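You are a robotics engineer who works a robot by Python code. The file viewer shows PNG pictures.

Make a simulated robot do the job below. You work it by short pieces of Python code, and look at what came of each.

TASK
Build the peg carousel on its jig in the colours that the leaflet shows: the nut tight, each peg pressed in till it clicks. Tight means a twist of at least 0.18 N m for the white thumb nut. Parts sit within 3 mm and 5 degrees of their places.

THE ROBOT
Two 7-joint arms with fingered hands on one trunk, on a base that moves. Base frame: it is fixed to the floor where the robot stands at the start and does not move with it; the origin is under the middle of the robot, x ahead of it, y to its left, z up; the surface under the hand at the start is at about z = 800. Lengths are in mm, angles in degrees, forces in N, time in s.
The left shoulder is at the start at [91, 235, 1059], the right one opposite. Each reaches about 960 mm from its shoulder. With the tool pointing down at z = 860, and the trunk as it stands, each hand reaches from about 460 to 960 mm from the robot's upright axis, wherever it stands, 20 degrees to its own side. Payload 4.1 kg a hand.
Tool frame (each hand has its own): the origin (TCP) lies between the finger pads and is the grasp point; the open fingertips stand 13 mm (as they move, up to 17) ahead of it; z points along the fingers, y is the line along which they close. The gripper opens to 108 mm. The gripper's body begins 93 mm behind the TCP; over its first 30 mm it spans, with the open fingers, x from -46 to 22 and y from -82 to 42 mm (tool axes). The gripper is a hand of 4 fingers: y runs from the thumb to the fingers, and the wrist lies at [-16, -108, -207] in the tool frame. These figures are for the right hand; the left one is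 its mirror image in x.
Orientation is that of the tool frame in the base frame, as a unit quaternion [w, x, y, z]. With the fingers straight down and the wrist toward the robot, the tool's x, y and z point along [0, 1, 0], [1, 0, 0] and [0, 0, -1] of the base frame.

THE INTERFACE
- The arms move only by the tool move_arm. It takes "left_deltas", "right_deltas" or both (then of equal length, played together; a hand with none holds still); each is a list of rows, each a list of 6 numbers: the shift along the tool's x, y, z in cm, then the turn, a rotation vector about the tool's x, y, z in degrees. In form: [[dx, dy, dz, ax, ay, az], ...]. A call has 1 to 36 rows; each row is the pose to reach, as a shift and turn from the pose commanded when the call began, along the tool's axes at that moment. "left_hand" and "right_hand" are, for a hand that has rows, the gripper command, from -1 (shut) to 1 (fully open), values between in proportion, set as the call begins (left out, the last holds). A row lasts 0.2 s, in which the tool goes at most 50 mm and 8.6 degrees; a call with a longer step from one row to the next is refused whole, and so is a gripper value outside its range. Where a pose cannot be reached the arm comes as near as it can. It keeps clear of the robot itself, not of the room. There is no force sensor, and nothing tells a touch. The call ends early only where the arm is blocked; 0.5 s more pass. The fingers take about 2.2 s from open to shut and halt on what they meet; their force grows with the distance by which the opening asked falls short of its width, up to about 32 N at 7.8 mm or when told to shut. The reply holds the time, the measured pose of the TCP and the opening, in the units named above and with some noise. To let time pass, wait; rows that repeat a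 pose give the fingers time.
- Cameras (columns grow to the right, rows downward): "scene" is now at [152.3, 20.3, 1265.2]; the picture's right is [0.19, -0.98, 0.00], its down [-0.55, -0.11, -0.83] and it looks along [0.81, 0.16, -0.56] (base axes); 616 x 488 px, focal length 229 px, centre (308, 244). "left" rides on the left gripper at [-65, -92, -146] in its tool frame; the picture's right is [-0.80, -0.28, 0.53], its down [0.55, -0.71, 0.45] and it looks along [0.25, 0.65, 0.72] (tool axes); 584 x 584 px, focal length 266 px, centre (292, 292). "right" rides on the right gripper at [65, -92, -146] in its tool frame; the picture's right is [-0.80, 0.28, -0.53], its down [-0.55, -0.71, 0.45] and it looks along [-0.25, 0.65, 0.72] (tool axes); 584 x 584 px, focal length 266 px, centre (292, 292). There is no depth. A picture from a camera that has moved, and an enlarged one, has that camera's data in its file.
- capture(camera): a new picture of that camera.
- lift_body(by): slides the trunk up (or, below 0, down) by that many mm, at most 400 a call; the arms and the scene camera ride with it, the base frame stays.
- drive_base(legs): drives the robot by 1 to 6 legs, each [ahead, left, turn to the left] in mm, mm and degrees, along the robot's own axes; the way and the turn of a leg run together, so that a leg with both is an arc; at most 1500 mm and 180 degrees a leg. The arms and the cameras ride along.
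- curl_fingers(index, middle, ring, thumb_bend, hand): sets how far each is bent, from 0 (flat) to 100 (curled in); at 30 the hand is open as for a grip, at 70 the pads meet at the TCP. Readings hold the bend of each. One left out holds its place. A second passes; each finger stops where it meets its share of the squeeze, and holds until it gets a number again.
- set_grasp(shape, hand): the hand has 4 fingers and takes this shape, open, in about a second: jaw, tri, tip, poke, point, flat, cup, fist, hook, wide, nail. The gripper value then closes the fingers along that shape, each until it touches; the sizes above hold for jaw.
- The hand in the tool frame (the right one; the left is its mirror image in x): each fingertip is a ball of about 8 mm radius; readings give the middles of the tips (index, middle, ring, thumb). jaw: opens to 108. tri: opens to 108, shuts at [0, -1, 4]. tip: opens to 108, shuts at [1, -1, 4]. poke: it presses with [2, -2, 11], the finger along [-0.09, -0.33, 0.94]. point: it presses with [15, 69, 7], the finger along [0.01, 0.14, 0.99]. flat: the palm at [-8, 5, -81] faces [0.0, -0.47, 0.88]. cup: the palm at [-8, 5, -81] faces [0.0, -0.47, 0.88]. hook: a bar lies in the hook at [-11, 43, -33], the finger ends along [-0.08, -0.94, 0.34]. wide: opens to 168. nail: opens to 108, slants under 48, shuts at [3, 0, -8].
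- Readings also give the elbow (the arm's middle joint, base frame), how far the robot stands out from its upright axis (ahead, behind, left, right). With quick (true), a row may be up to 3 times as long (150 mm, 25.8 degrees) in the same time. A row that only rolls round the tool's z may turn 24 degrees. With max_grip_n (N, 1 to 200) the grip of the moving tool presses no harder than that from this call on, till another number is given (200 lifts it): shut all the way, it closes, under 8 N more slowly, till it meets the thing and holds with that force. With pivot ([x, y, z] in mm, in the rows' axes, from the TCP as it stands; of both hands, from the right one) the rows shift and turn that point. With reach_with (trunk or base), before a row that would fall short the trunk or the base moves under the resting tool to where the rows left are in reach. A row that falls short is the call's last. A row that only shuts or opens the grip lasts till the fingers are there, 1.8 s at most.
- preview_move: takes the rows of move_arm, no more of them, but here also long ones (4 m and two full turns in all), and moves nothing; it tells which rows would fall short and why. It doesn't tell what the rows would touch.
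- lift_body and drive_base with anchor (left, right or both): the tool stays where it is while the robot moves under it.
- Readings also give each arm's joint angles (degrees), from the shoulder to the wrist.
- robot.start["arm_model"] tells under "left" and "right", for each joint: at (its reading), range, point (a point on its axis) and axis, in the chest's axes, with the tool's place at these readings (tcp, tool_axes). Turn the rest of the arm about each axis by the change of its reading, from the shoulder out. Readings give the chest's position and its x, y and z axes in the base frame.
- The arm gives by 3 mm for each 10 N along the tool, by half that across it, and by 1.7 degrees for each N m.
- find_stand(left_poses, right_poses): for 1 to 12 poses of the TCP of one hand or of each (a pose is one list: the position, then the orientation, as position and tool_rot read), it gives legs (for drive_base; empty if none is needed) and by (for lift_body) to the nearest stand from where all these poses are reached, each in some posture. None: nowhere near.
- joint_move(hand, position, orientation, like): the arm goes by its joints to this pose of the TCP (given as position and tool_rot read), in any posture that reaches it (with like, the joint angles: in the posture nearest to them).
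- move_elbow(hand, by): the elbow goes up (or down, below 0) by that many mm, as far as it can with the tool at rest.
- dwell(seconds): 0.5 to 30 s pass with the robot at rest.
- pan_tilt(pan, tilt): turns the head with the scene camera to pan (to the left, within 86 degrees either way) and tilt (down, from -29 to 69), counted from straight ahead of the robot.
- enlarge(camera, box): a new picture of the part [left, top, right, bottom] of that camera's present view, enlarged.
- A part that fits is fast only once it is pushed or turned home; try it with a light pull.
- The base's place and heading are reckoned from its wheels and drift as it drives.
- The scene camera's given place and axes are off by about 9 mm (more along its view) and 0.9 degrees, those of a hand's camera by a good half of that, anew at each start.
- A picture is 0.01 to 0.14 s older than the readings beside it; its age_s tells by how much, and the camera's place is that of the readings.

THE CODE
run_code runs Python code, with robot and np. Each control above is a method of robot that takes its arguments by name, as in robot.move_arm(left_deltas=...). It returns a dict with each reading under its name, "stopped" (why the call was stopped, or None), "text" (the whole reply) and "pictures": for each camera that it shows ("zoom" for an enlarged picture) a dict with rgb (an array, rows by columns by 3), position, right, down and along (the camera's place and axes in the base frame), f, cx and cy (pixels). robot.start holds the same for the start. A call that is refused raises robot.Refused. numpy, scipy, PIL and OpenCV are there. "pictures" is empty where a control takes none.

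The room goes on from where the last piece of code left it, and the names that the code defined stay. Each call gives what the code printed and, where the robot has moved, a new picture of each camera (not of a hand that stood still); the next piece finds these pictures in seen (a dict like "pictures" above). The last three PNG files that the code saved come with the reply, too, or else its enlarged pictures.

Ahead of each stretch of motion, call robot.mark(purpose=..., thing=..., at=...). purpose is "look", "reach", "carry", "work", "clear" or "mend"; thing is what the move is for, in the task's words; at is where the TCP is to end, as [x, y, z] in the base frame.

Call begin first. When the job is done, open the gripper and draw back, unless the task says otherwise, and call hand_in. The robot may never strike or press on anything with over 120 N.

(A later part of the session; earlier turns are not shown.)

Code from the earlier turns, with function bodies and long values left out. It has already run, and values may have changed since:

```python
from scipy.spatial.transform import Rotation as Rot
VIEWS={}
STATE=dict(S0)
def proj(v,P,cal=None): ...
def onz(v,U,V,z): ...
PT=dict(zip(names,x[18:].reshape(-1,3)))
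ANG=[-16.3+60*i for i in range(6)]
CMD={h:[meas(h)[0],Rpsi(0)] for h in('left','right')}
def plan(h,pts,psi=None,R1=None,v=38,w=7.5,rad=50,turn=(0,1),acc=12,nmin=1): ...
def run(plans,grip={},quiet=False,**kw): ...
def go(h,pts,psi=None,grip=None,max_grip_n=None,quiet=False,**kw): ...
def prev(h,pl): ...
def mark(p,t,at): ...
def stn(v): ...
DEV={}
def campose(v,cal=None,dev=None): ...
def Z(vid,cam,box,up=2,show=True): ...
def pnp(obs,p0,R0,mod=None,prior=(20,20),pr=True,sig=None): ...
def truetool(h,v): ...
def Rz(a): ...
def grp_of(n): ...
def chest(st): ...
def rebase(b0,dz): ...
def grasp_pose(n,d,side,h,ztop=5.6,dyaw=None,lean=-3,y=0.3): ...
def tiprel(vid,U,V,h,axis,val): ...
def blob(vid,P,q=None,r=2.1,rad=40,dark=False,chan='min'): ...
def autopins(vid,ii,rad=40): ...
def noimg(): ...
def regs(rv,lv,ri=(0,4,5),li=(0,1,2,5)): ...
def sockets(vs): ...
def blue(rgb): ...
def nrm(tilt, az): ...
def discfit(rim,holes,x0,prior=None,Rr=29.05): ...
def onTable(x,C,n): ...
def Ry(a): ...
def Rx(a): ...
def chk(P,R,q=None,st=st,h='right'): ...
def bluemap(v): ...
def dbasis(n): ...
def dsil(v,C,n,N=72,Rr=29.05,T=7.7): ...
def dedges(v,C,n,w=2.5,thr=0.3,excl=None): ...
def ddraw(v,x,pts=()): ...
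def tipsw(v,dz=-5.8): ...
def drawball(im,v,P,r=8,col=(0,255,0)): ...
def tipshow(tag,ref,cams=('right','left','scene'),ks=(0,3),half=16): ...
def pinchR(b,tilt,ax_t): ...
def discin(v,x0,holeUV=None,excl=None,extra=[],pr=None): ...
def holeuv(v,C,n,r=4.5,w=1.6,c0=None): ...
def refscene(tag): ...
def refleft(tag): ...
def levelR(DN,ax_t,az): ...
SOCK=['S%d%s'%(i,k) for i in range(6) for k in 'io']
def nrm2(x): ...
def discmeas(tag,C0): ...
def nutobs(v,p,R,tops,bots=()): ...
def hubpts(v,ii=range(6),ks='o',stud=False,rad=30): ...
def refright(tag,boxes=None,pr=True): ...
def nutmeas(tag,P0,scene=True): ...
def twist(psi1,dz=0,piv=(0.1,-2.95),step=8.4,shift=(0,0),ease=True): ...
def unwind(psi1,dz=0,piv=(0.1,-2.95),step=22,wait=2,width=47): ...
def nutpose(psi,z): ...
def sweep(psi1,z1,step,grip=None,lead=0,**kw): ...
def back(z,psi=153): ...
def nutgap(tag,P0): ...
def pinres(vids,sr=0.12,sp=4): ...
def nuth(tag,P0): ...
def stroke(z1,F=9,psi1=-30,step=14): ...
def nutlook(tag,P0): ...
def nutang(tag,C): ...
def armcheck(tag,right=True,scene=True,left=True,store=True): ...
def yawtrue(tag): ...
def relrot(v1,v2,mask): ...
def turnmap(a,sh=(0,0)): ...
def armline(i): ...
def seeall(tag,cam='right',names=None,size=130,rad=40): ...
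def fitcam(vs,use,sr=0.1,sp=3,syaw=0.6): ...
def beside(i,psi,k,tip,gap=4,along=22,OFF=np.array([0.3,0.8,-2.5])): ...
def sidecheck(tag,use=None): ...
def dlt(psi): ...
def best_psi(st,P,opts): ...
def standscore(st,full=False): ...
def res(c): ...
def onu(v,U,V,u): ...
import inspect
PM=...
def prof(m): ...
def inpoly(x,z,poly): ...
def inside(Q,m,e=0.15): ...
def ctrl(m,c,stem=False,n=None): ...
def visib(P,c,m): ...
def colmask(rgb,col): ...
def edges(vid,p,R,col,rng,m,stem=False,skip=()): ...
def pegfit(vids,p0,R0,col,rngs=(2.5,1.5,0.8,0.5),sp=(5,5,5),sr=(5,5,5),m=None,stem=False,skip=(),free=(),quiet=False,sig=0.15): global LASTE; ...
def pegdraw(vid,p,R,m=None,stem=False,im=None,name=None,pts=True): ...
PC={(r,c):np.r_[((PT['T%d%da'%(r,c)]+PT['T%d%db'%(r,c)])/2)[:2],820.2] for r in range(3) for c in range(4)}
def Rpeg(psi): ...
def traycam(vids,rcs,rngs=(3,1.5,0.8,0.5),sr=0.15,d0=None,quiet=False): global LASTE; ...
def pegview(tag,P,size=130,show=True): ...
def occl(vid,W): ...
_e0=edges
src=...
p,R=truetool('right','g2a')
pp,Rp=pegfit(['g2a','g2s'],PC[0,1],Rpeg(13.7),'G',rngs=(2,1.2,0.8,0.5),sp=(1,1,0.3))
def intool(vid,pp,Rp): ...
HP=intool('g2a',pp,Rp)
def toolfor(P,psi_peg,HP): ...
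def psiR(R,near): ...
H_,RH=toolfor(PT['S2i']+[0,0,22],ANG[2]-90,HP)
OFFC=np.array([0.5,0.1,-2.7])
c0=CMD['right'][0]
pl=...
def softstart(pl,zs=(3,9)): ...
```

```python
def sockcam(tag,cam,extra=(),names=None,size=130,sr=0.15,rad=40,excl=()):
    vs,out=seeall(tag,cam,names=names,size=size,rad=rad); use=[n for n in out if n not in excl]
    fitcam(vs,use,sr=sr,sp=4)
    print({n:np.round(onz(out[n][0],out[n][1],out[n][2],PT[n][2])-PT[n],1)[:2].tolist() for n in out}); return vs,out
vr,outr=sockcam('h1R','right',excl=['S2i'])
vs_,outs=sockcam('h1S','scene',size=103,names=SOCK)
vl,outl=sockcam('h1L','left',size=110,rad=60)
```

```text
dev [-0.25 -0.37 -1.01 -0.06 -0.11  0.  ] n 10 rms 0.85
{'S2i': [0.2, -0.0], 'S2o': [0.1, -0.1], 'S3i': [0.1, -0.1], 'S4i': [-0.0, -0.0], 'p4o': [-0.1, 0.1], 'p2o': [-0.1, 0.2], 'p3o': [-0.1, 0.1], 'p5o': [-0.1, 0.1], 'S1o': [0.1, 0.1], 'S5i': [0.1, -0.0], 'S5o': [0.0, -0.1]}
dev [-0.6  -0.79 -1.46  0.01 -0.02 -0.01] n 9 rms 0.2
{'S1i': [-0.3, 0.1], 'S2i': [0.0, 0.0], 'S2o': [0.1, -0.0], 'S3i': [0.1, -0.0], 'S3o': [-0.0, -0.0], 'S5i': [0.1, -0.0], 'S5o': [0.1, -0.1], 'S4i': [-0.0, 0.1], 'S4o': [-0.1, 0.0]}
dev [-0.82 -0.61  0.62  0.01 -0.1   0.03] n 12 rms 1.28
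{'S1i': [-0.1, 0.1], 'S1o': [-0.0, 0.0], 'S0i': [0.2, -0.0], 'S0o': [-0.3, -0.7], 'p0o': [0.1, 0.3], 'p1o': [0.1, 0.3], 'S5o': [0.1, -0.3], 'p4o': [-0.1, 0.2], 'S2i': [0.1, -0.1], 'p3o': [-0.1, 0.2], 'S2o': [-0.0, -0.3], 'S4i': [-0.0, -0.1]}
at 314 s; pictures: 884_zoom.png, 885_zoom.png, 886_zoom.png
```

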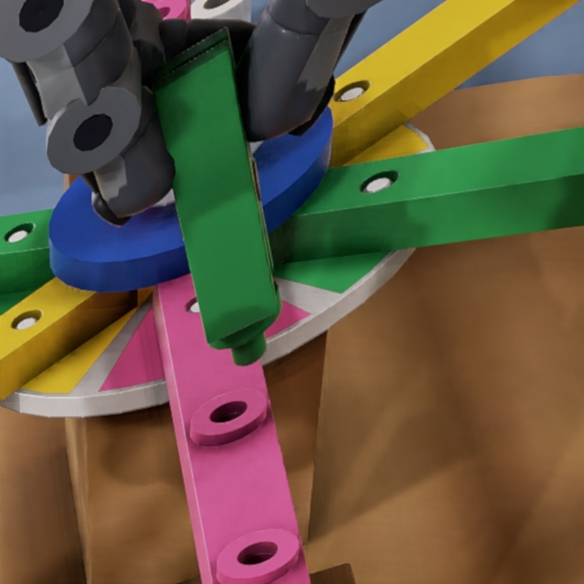

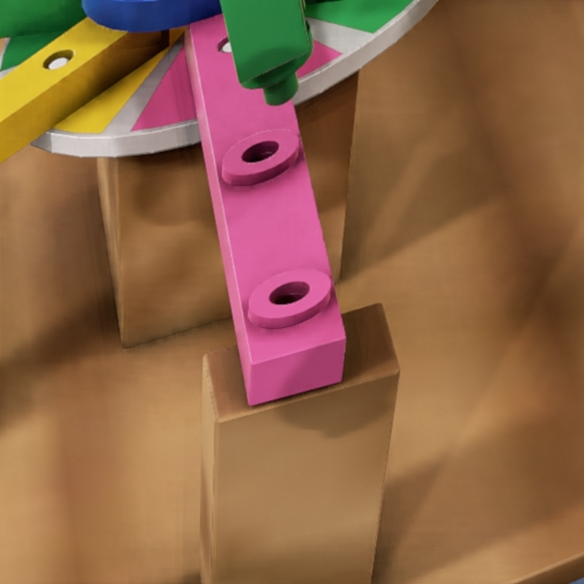

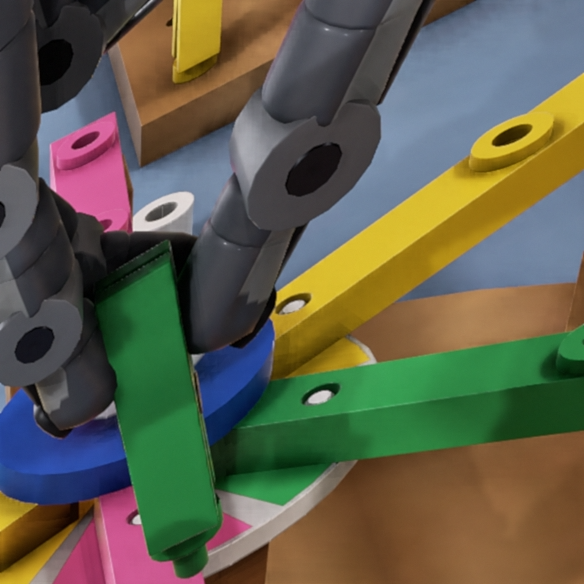

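```python
m=dict(PM)
MOD={'hA':(-m['lo'],-m['t'],m['lz']),'hB':(-m['lo'],m['t'],m['lz']),'hC':(-m['tw'],-m['t'],m['top']),'hD':(-m['tw'],m['t'],m['top']),'hE':(m['li'],-m['t'],m['lz']),'hF':(m['lo'],-m['t'],m['lz']),'hG':(-m['sw'],m['t'],m['sz'])}
p,R=truetool('right','h1a')
pp,Rp=pnp([('h1a','hA',340,638),('h1a','hB',379,507),('h1a','hC',830,284),('h1a','hD',853,143),('h1a','hE',499,718),('h1a','hF',541,739),('h1l','hD',514,405),('h1l','hC',612,345),('h1l','hB',588,742),('h1l','hA',677,703)],p+R@HP[0],R@HP[1],mod=MOD)
pp,Rp=pegfit(['h1a','h1l','h1s'],pp,Rp,'G',rngs=(1.5,1,0.6,0.5))
pp,Rp,m2=pegfit(['h1a','h1l','h1s'],pp,Rp,'G',rngs=(2.5,1.5,1,0.6),stem=True,free=['sl','sr'],sp=(.3,.3,.3),sr=(.3,.3,.3))
HP1=intool('h1a',pp,Rp); print('peg',pp-PT['S2i'],np.degrees(Rot.from_matrix(Rp@Rpeg(ANG[2]-90).T).as_rotvec()))
pegdraw('h1a',pp,Rp,m2,stem=True);pegdraw('h1l',pp,Rp,m2,stem=True);pegdraw('h1s',pp,Rp,m2,stem=True);
```

```text
res {('h1a', 'hA'): (-2.8, 2.5), ('h1a', 'hB'): (0.3, -4.8), ('h1a', 'hC'): (0.2, 0.2), ('h1a', 'hD'): (2.2, -4.6), ('h1a', 'hE'): (-0.4, 0.2), ('h1a', 'hF'): (2.1, 0.6), ('h1l', 'hD'): (2.1, 0.9), ('h1l', 'hC'): (4.8, 2.9), ('h1l', 'hB'): (-2.4, 2.6), ('h1l', 'hA'): (0.5, -1.1)} sd [0.05 0.05 0.08 0.07 0.06 0.21]
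pegfit n [106, 87, 82] med 0.06 dx [ 0.02  0.02 -0.35 -0.39  0.38  0.21] sd [0.03 0.03 0.03 0.05 0.05 0.17] {}
pegfit n [107, 110, 103] med 0.07 dx [-0.01 -0.   -0.02 -0.06  0.02  0.18] sd [0.03 0.03 0.03 0.05 0.05 0.15] {'sl': np.float64(8.05), 'sr': np.float64(2.69)}
flange in tool [ 0.23 -6.33 42.66] grip point [ 1.48  1.98 -1.54] tilt xyz [10.69 -1.26 -3.62]
peg [-2.17  2.25 22.25] [-2.68  9.94 -2.86]
at 314 s; pictures: h1a.png, h1l.png, h1s.png
```

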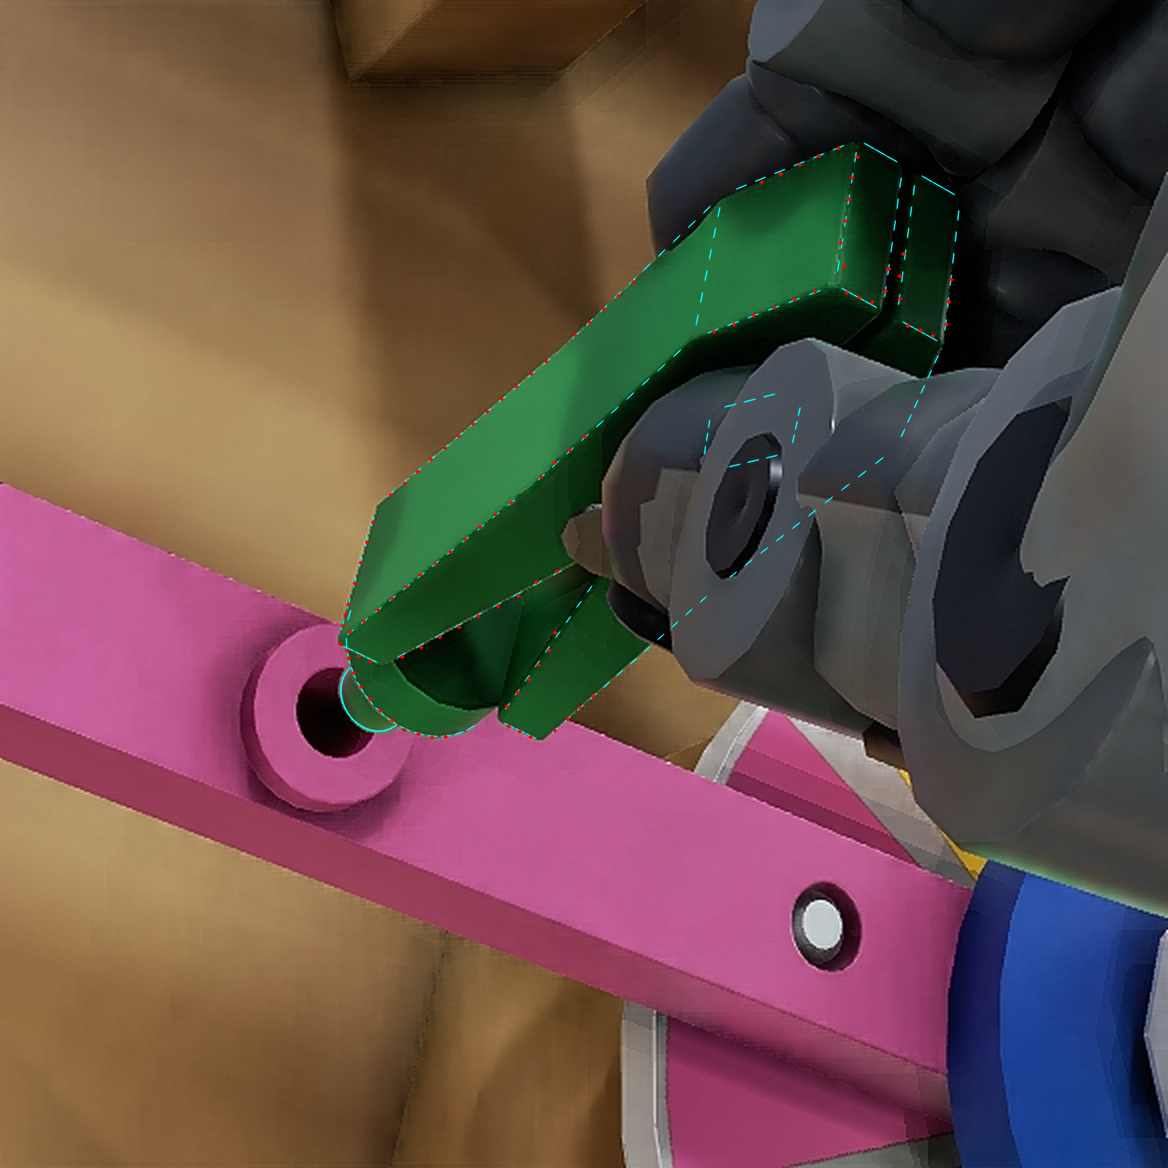

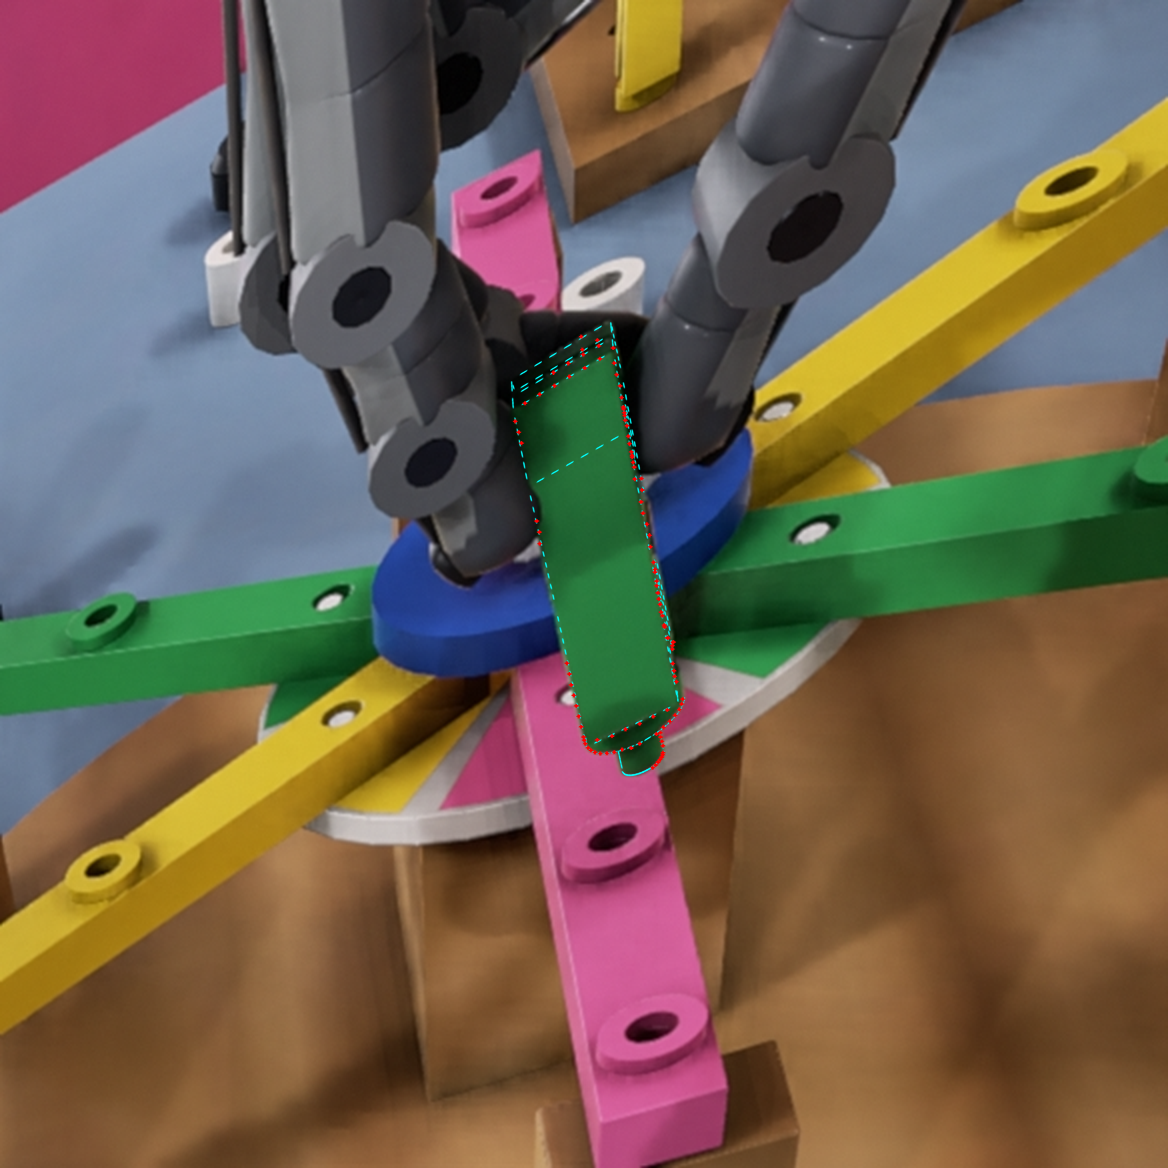

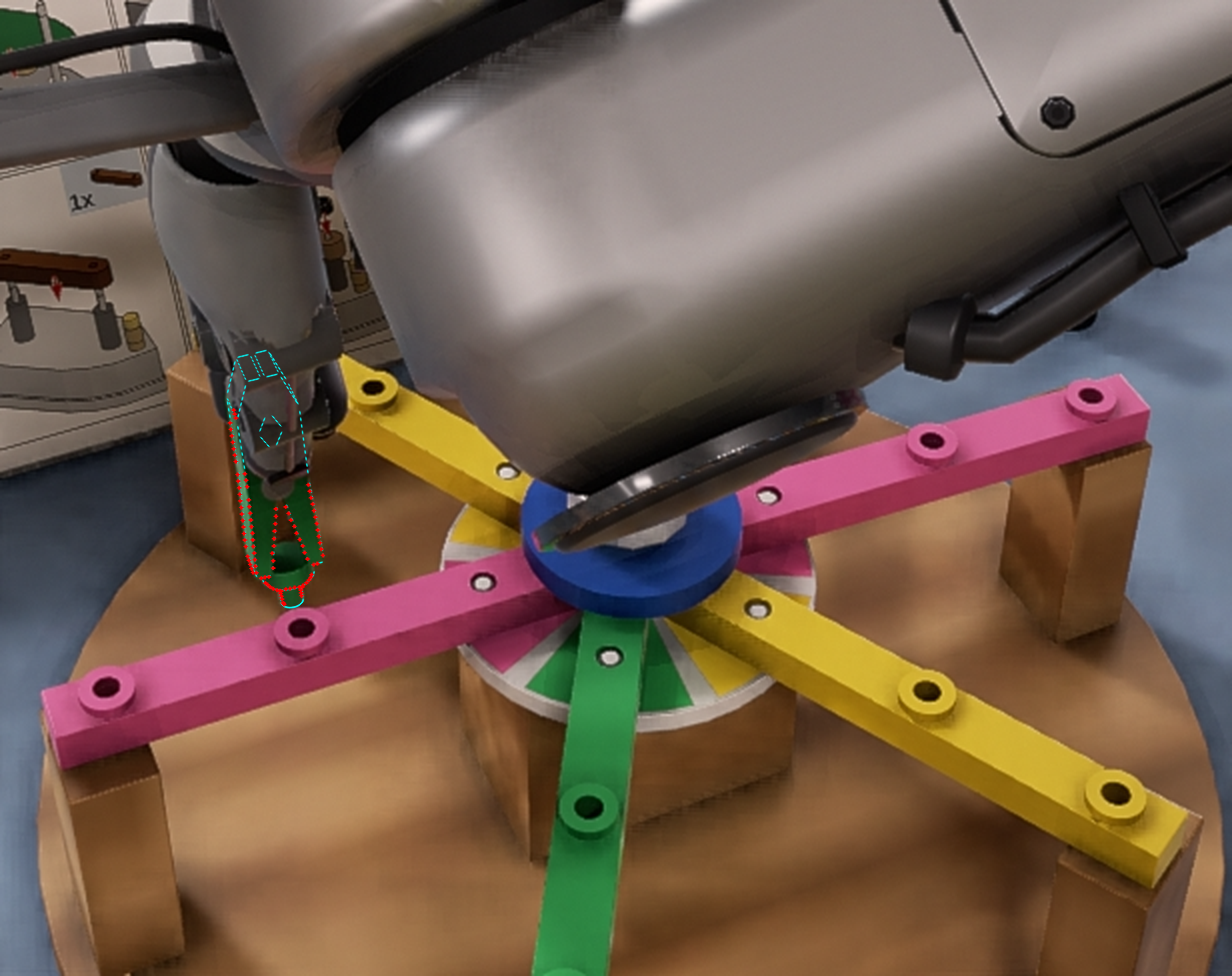

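```python
PM.update(sl=8.0,sr=2.7)
def moveto_peg(pp,Rp,Pt,Rt):
    """commanded pose that takes the held peg from (pp,Rp) to (Pt,Rt)"""
    c,Rc=CMD['right']; D=Rt@Rp.T; return Pt+D@(c-pp),D@Rc
Pn,Rn=moveto_peg(pp,Rp,PT['S2i']+[0,0,11],Rpeg(ANG[2]-90))
mark('carry','green peg to the inner socket of a pink arm',Pn)
go('right',[Pn],psiR(Rn,10),R1=Rn,v=8,acc=4,w=4)
print(STATE['right_fingertips'])
def lookpeg(tag,s,col,guess,left=False,scene=True,show=False,zoff=30):
    vr,outr=sockcam(tag+'R','right',excl=[s])
    q=proj(tag+'R',PT[s]+[0,0,zoff]); Z(tag+'a','right',[q[0]-55,q[1]-55,q[0]+55,q[1]+55],show=False); vs=[tag+'a']
    if scene:
        sockcam(tag+'S','scene',size=103,names=SOCK,excl=[s]); q=proj(tag+'S',PT[s]+[0,0,zoff]); Z(tag+'s','scene',[q[0]-51,q[1]-41,q[0]+52,q[1]+41],show=False); vs.append(tag+'s')
    if left:
        sockcam(tag+'L','left',size=110,rad=60,excl=[s]); q=proj(tag+'L',PT[s]+[0,0,zoff]); x0=min(q[0]-55,474); y0=max(q[1]-55,0); Z(tag+'l','left',[x0,y0,x0+110,y0+110],show=False); vs.append(tag+'l')
    p,R=truetool('right',tag+'a')
    pp,Rp=pegfit(vs,p+R@guess[0],R@guess[1],col,rngs=(2.5,1.5,1,0.6),stem=True)
    hp=intool(tag+'a',pp,Rp); i=int(s[1]); e=np.degrees(Rot.from_matrix(Rp@Rpeg(psiR(Rz(ANG[i]-180),0)).T).as_rotvec())
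    a=np.degrees(np.arctan2(Rp[1,0],Rp[0,0])); ya=(a-ANG[i]+90)%180-90
    print('flange-socket',(pp-PT[s]).round(2),'tip',(pp-8*Rp[:,2]-PT[s]).round(2),'lean xy',np.degrees(Rp[:2,2]).round(2),'yaw err %.2f'%ya,'true-cmd',(p-CMD['right'][0]).round(2))
    for v in vs: pegdraw(v,pp,Rp,stem=True,pts=False)
    return pp,Rp,hp
pp,Rp,HP1=lookpeg('h2','S2i','G',HP1,left=True)
```

```text
right t 315.7 at [557.92 298.53 956.4 ] off [-0.17  2.79 -1.83] rot off [-0.18  0.24  0.03] w 2.7 q [ 109.   30. -102.  122.   40.  -60.  110.] stop None
[[7.6, 10.9, 5.5], [-10.4, 2.3, 2.9], [-26.9, -5.7, -70.2], [1.2, -8.4, 1.7]]
dev [ 1.01 -0.28 -0.89 -0.1  -0.02 -0.05] n 10 rms 0.99
{'S2o': [0.1, -0.1], 'S3i': [0.1, -0.1], 'p4o': [-0.1, 0.1], 'S1o': [0.2, 0.1], 'p2o': [-0.2, 0.1], 'p5o': [-0.1, 0.1], 'p3o': [-0.1, 0.1], 'S4i': [-0.0, -0.0], 'S5i': [0.1, -0.1], 'S5o': [0.1, -0.2]}
dev [-0.42 -0.61 -1.14 -0.01  0.02  0.  ] n 4 rms 0.1
{'S2o': [-0.0, 0.0], 'S3i': [0.1, -0.0], 'S3o': [-0.0, 0.0], 'S4o': [-0.0, 0.0]}
dev [-0.79 -0.4   0.28 -0.03 -0.11  0.03] n 9 rms 1.42
{'S1i': [-0.1, 0.1], 'S1o': [-0.1, 0.1], 'S0i': [0.2, -0.1], 'S0o': [-0.2, -0.8], 'p0o': [0.1, 0.2], 'p1o': [0.1, 0.2], 'p3o': [-0.0, 0.2], 'S2o': [0.0, -0.3], 'S4i': [-0.0, -0.1]}
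pegfit n [85, 60, 131] med 0.10 dx [-1.73 -0.53 -0.48  0.61  1.43 11.74] sd [0.04 0.02 0.04 0.04 0.07 0.15] {}
flange in tool [ 1.91 -7.05 43.06] grip point [ 1.97  0.98 -1.22] tilt xyz [ 10.23   1.29 -15.2 ]
flange-socket [-2.01  1.56 10.39] tip [-2.01  1.76  2.39] lean xy [-0.05 -1.42] yaw err 12.04 true-cmd [ 0.84  2.18 -2.6 ]
at 316 s; pictures: scene, right, h2a.png, h2s.png, h2l.png
```

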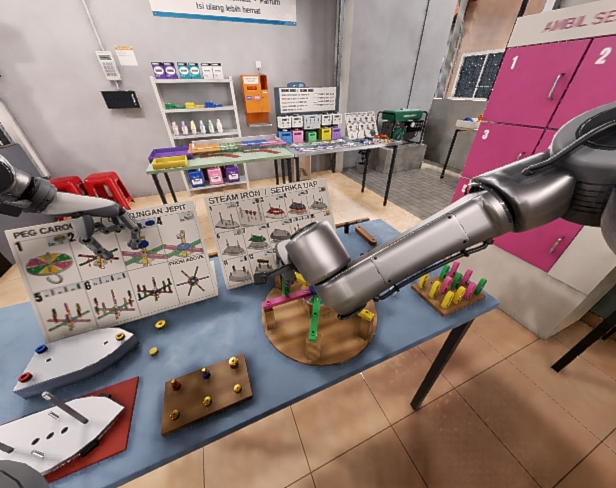

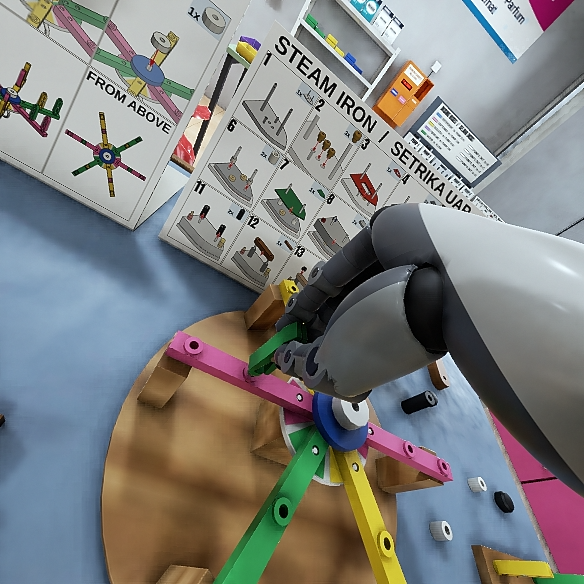

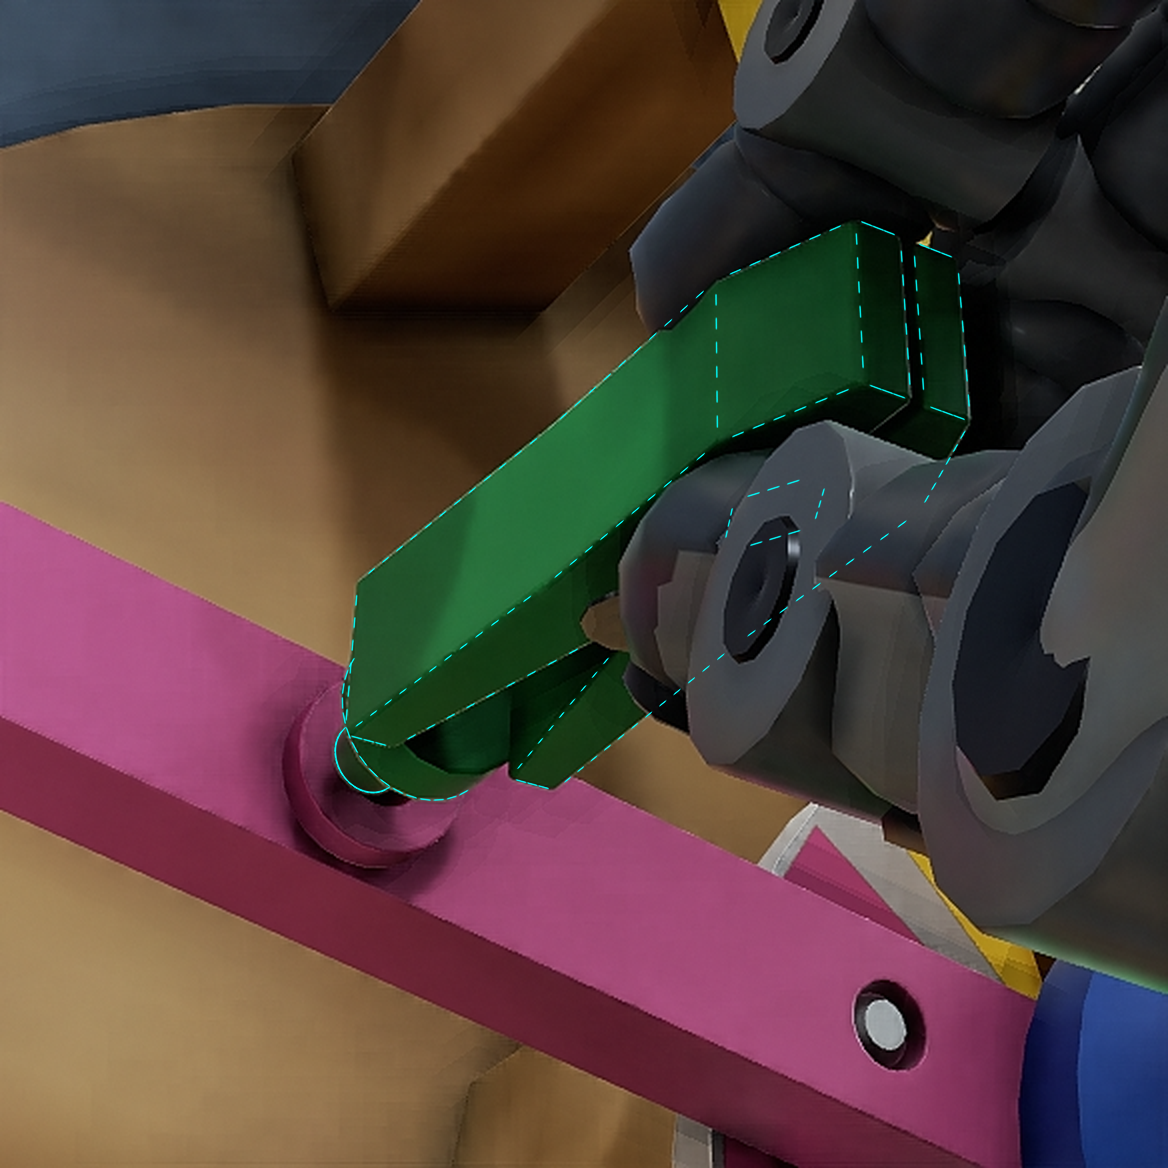

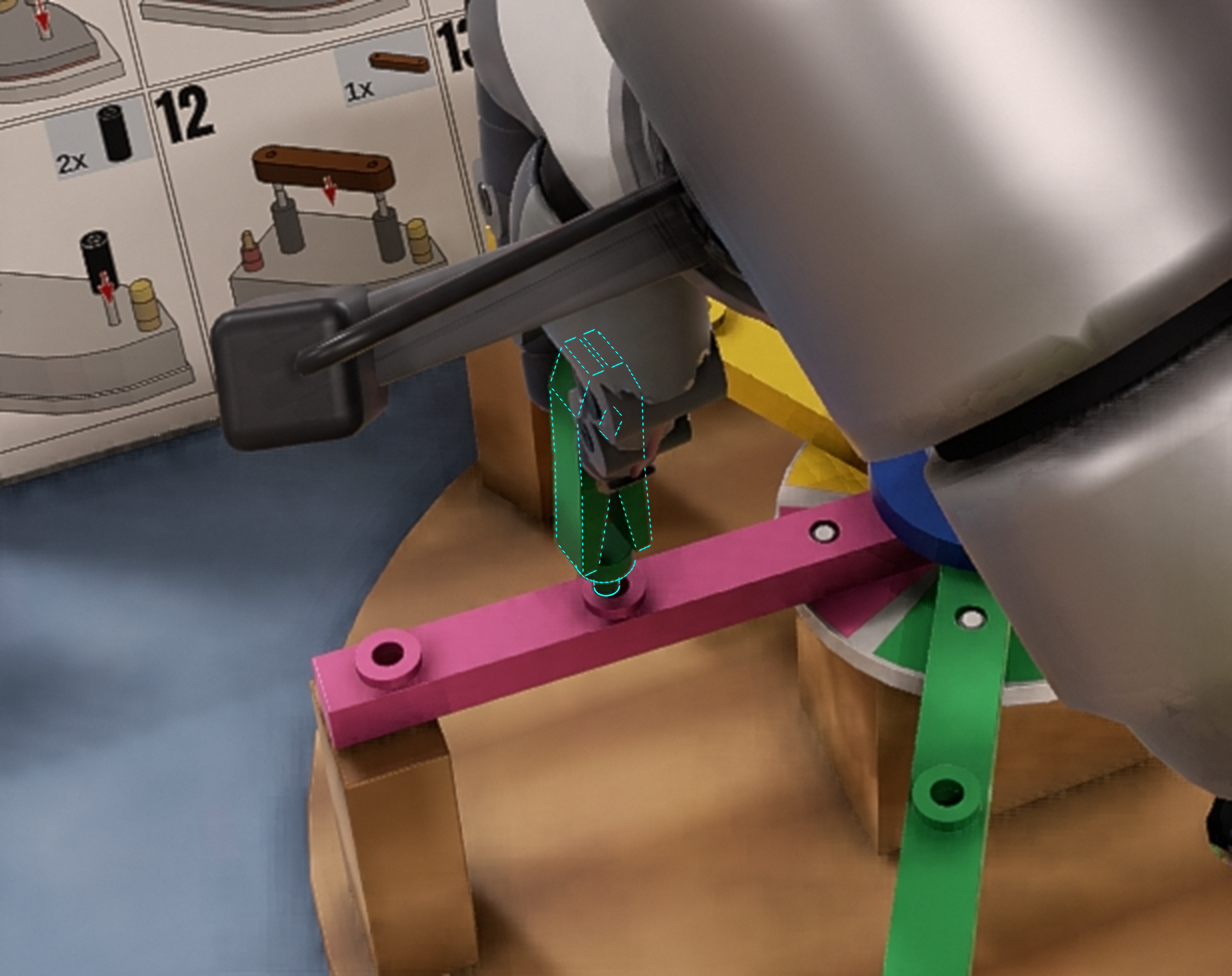

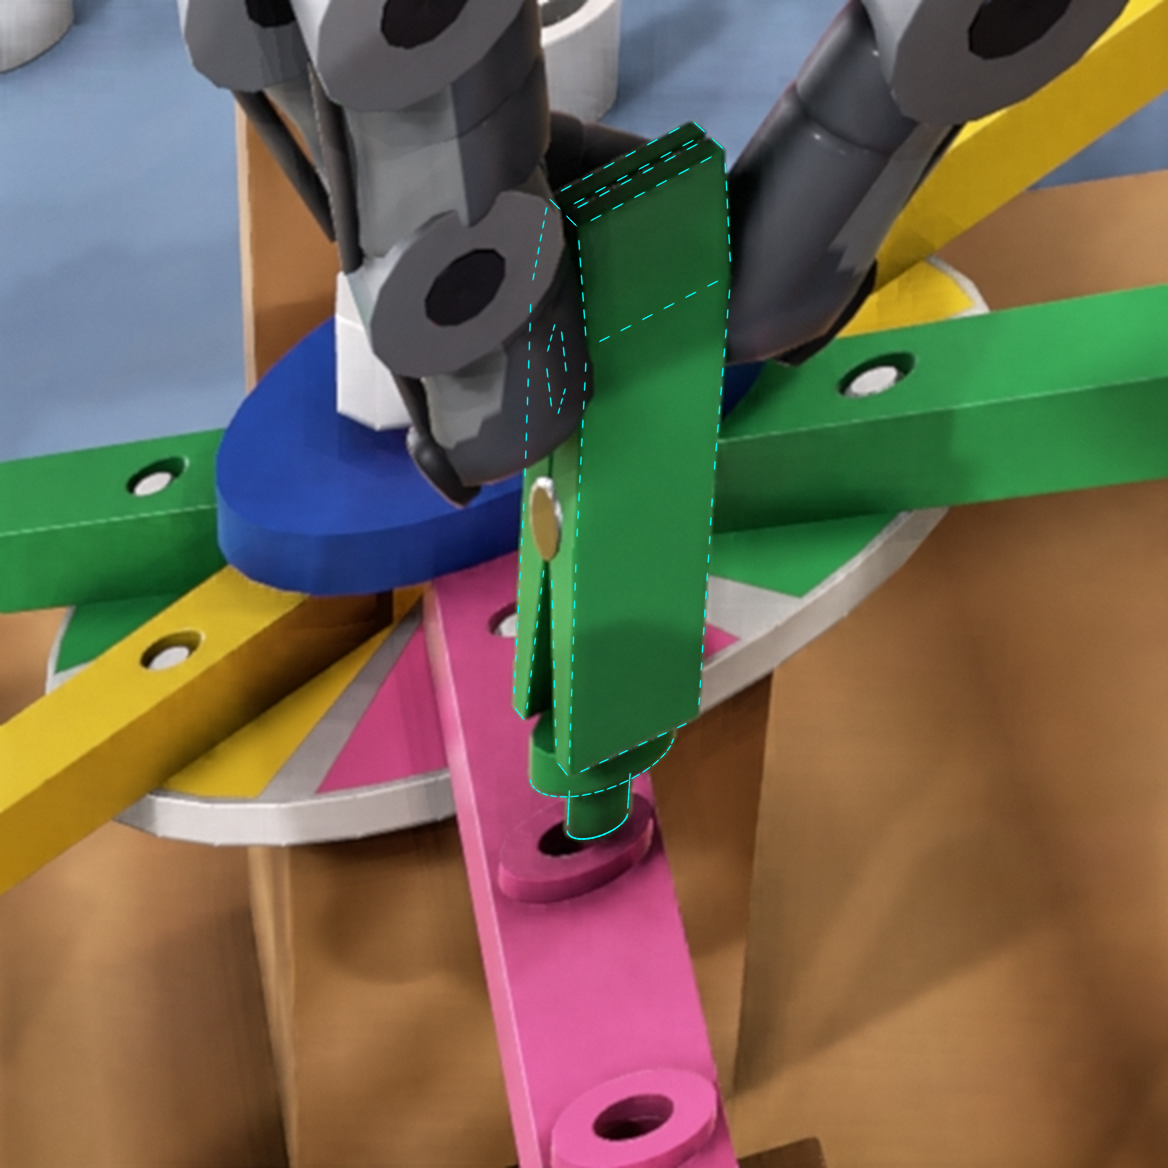

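```python
Pn,Rn=moveto_peg(pp,Rp,PT['S2i']+[0.1,0,10],Rpeg(ANG[2]-90))
mark('carry','green peg to the inner socket of a pink arm',Pn)
go('right',[Pn],psiR(Rn,10),R1=Rn,v=8,acc=4,w=6)
print(STATE['right_fingertips'])
pp,Rp,HP1=lookpeg('h3','S2i','G',HP1,left=True)
```

```text
right t 317.0 at [560.22 297.02 955.  ] off [ 0.81  1.35 -2.95] rot off [ 0.09 -0.18 -0.11] w 3.0 q [ 111.   25. -102.  121.   46.  -70.  119.] stop None
[[10.5, 10.1, 5.4], [-10.2, 4.9, 3.4], [-26.9, -5.7, -70.2], [1.2, -8.4, 1.7]]
dev [ 0.88 -0.48 -0.17 -0.08 -0.07 -0.01] n 10 rms 1.12
{'S2o': [0.1, -0.2], 'S1o': [0.2, 0.1], 'p2o': [-0.2, 0.2], 'p3o': [-0.1, 0.1], 'S3i': [0.1, -0.2], 'S4i': [0.0, 0.0], 'S5i': [0.1, -0.0], 'S5o': [0.1, -0.2], 'p4o': [-0.1, 0.2], 'S4o': [-0.1, 0.0]}
dev [-0.49 -0.59 -1.23 -0.02  0.01 -0.01] n 3 rms 0.07
{'S2i': [0.1, 0.1], 'S2o': [-0.0, 0.0], 'S3o': [0.0, -0.0], 'S4o': [-0.0, 0.0]}
dev [-0.9  -0.52  0.14 -0.   -0.12  0.01] n 9 rms 1.48
{'S1i': [-0.1, 0.1], 'S1o': [-0.1, 0.0], 'S0i': [0.3, -0.1], 'S0o': [-0.2, -0.9], 'p0o': [0.1, 0.2], 'p1o': [0.1, 0.2], 'S2i': [0.2, -0.1], 'p3o': [-0.1, 0.2], 'S2o': [0.0, -0.2], 'S4i': [-0.0, -0.1]}
pegfit n [81, 22, 107] med 0.11 dx [-0.9   0.   -0.04 -0.15  0.32  7.17] sd [0.04 0.03 0.04 0.04 0.07 0.18] {}
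flange in tool [ 2.78 -7.29 43.06] grip point [ 2.63  0.93 -1.19] tilt xyz [ 10.35   2.24 -22.33]
flange-socket [ 0.87 -0.16  9.74] tip [ 0.91 -0.09  1.74] lean xy [-0.29 -0.51] yaw err 7.07 true-cmd [ 1.83  0.67 -2.89]
at 317 s; pictures: scene, right, h3a.png, h3s.png, h3l.png
```

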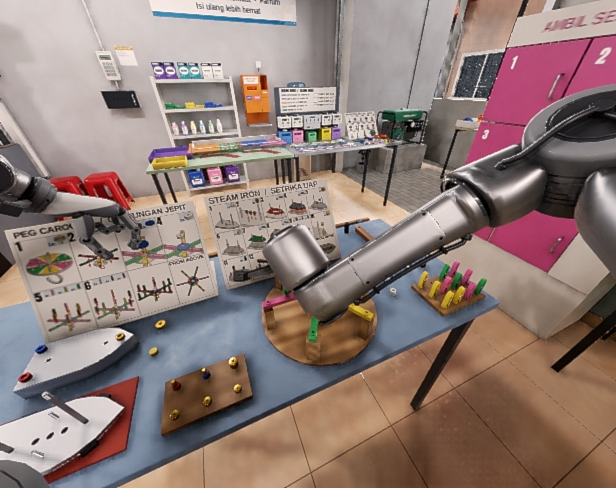

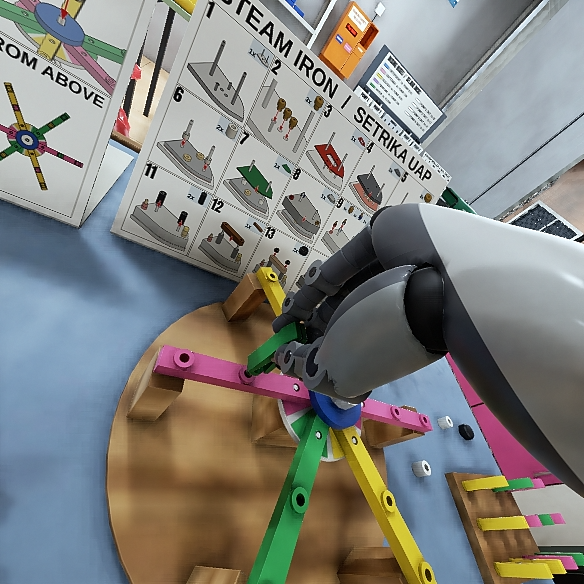

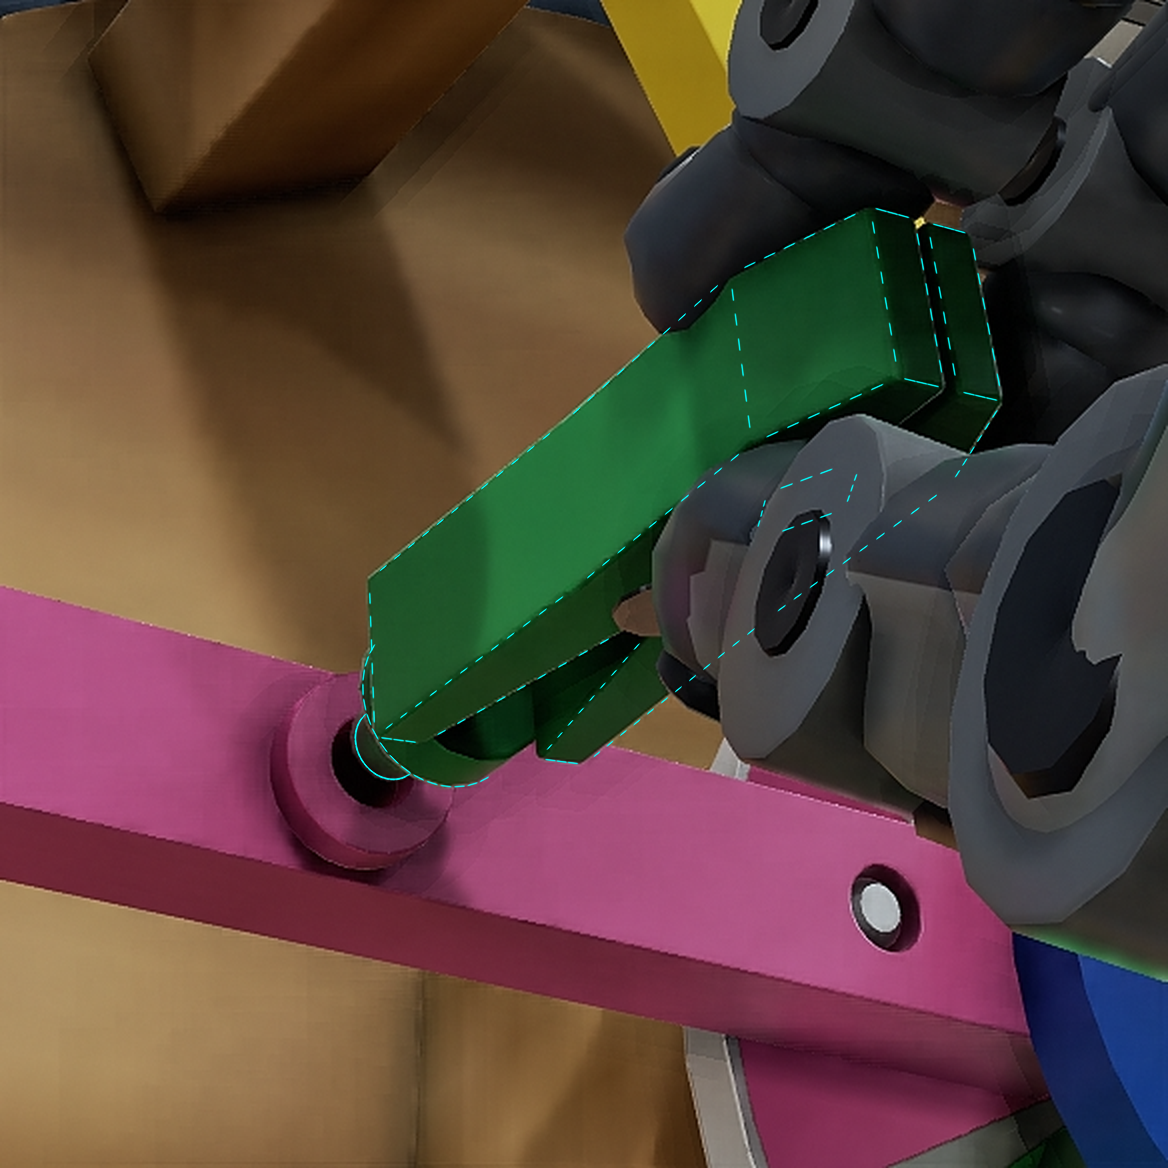

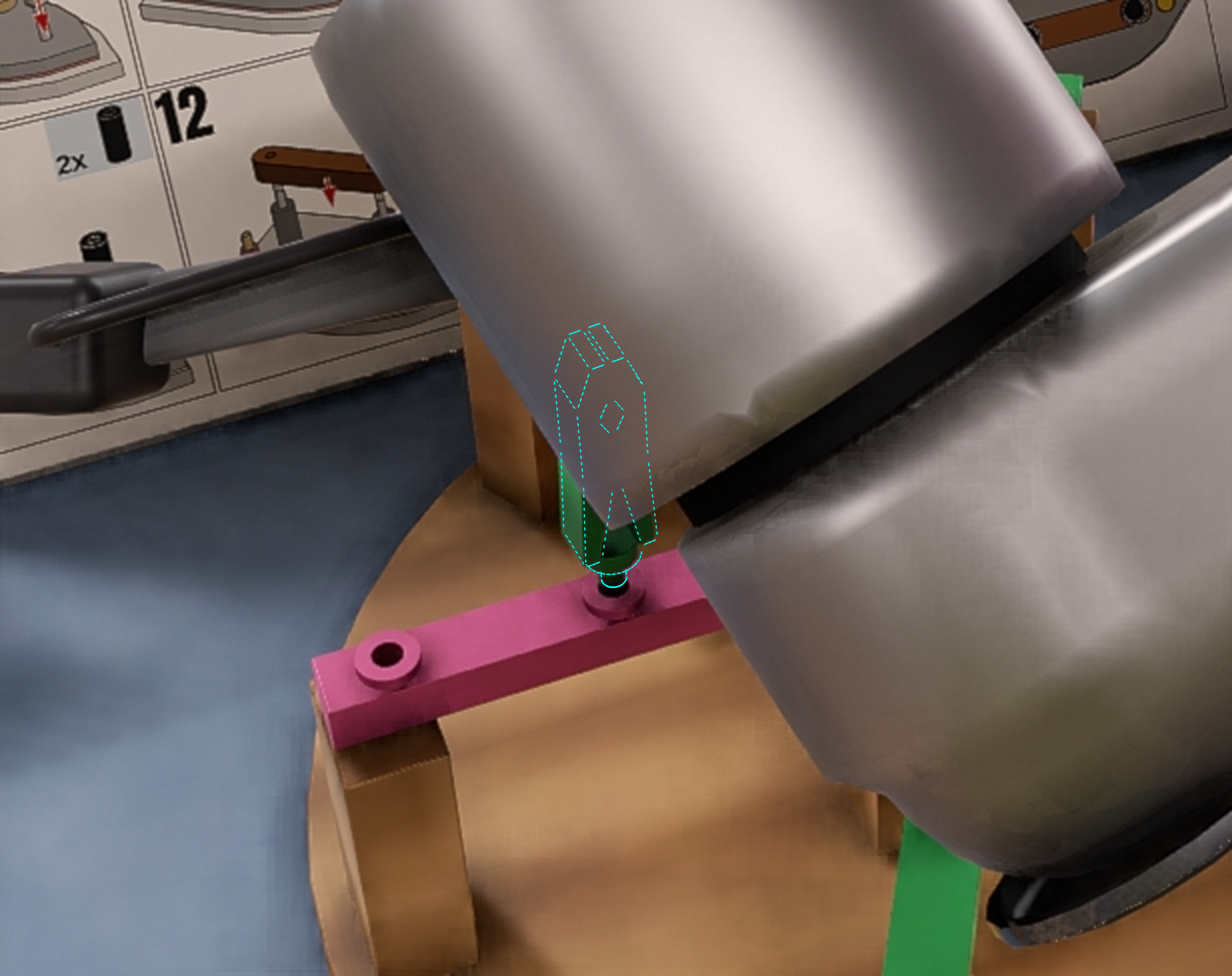

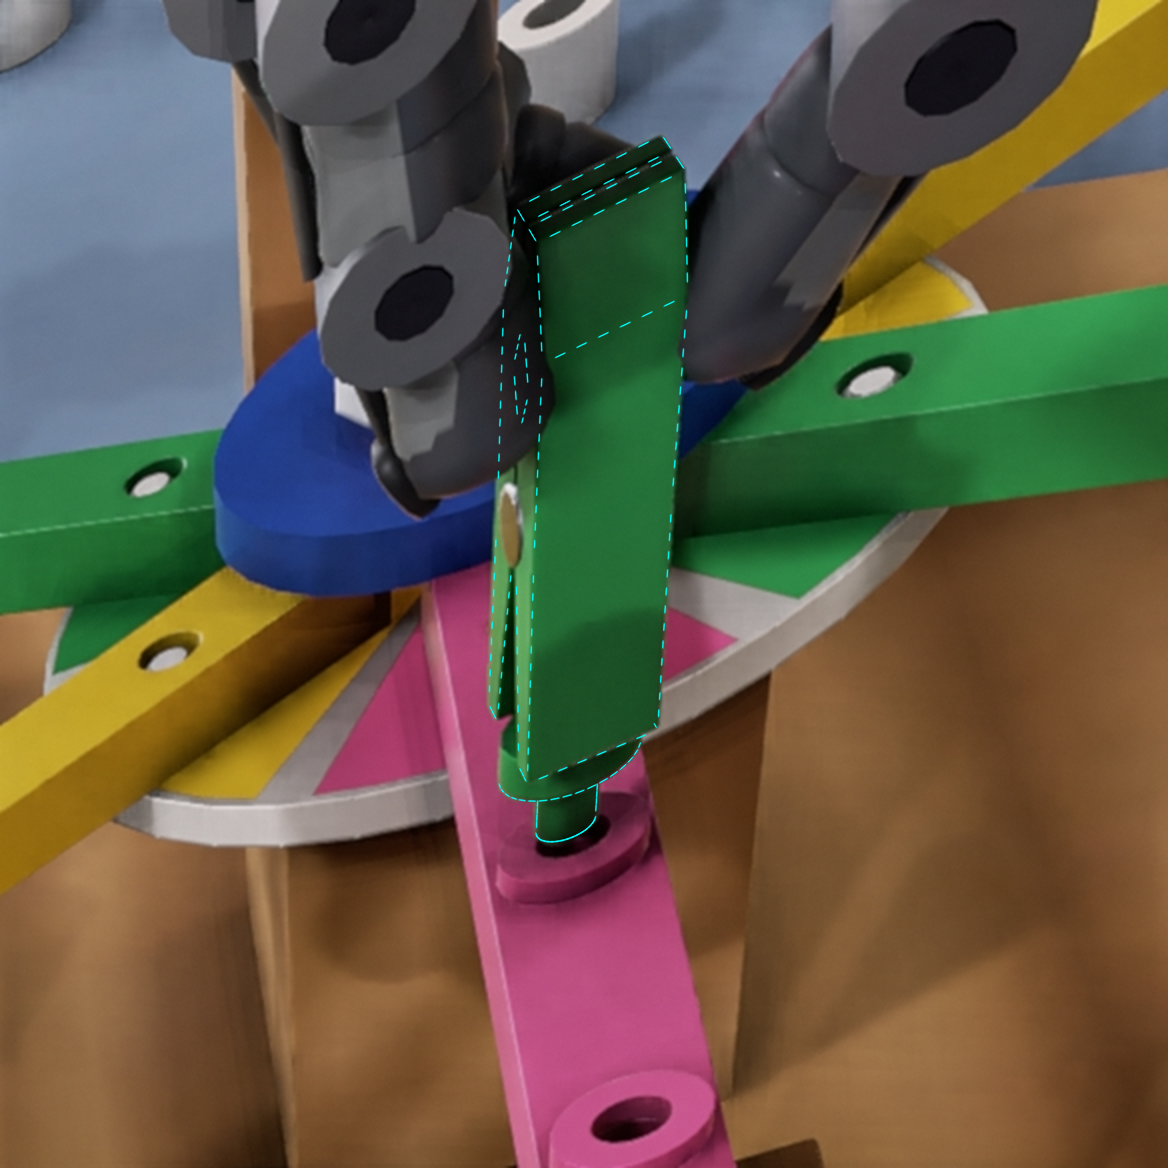

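```python
P1,R1_=moveto_peg(pp,Rp,PT['S2i']+[0.1,-0.15,9.3],Rpeg(ANG[2]-90+2))
P2,R2_=moveto_peg(pp,Rp,PT['S2i']+[0.1,-0.2,6.5],Rpeg(ANG[2]-90-2))
P3,R3_=moveto_peg(pp,Rp,PT['S2i']+[0.1,-0.3,3.0],Rpeg(ANG[2]-90-3.5))
mark('work','green peg into its socket',P3)
run({'right':([(P1,R1_),(P2,R2_),(P3,R3_)],psiR(R3_,0))})
print(STATE['right_fingertips'])
pp,Rp,HP1=lookpeg('h4','S2i','G',HP1,left=True,scene=False)
```

```text
right t 318.1 at [559.32 299.22 948.7 ] off [ 1.    2.73 -2.56] rot off [-0.07 -0.04 -0.21] w 2.3 q [ 112.   20. -100.  118.   53.  -79.  126.] stop None
[[11.9, 11.5, 5.4], [-9.3, -0.6, 0.4], [-26.9, -5.7, -70.2], [0.7, -8.1, 1.9]]
dev [ 0.55 -1.4   0.78  0.09 -0.01 -0.03] n 8 rms 0.96
{'S2o': [-0.0, -0.1], 'S1o': [0.1, 0.1], 'p3o': [-0.1, 0.2], 'p4o': [-0.1, 0.2], 'S3i': [0.1, -0.1], 'S4i': [0.0, 0.1], 'S5o': [0.2, -0.2], 'S4o': [-0.1, 0.0]}
dev [-0.03 -0.89  1.61  0.11 -0.   -0.02] n 8 rms 1.44
{'S1i': [-0.1, 0.1], 'S1o': [-0.1, 0.1], 'S0i': [0.2, -0.1], 'S0o': [-0.2, -0.9], 'p0o': [0.1, 0.1], 'p1o': [0.1, 0.2], 'p3o': [-0.1, 0.0], 'S2o': [0.0, -0.1]}
pegfit n [95, 132] med 0.12 dx [ 0.83  0.79  1.15 -0.78 -2.03 -1.51] sd [0.05 0.02 0.06 0.04 0.08 0.11] {}
flange in tool [ 2.31 -6.05 42.12] grip point [ 3.87  2.15 -2.1 ] tilt xyz [ 10.74  -0.05 -21.01]
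flange-socket [0.48 0.23 5.14] tip [ 0.38 -0.06 -2.86] lean xy [0.69 2.06] yaw err -5.10 true-cmd [ 1.52  1.49 -1.92]
at 318 s; pictures: scene, right, h4a.png, h4l.png
```

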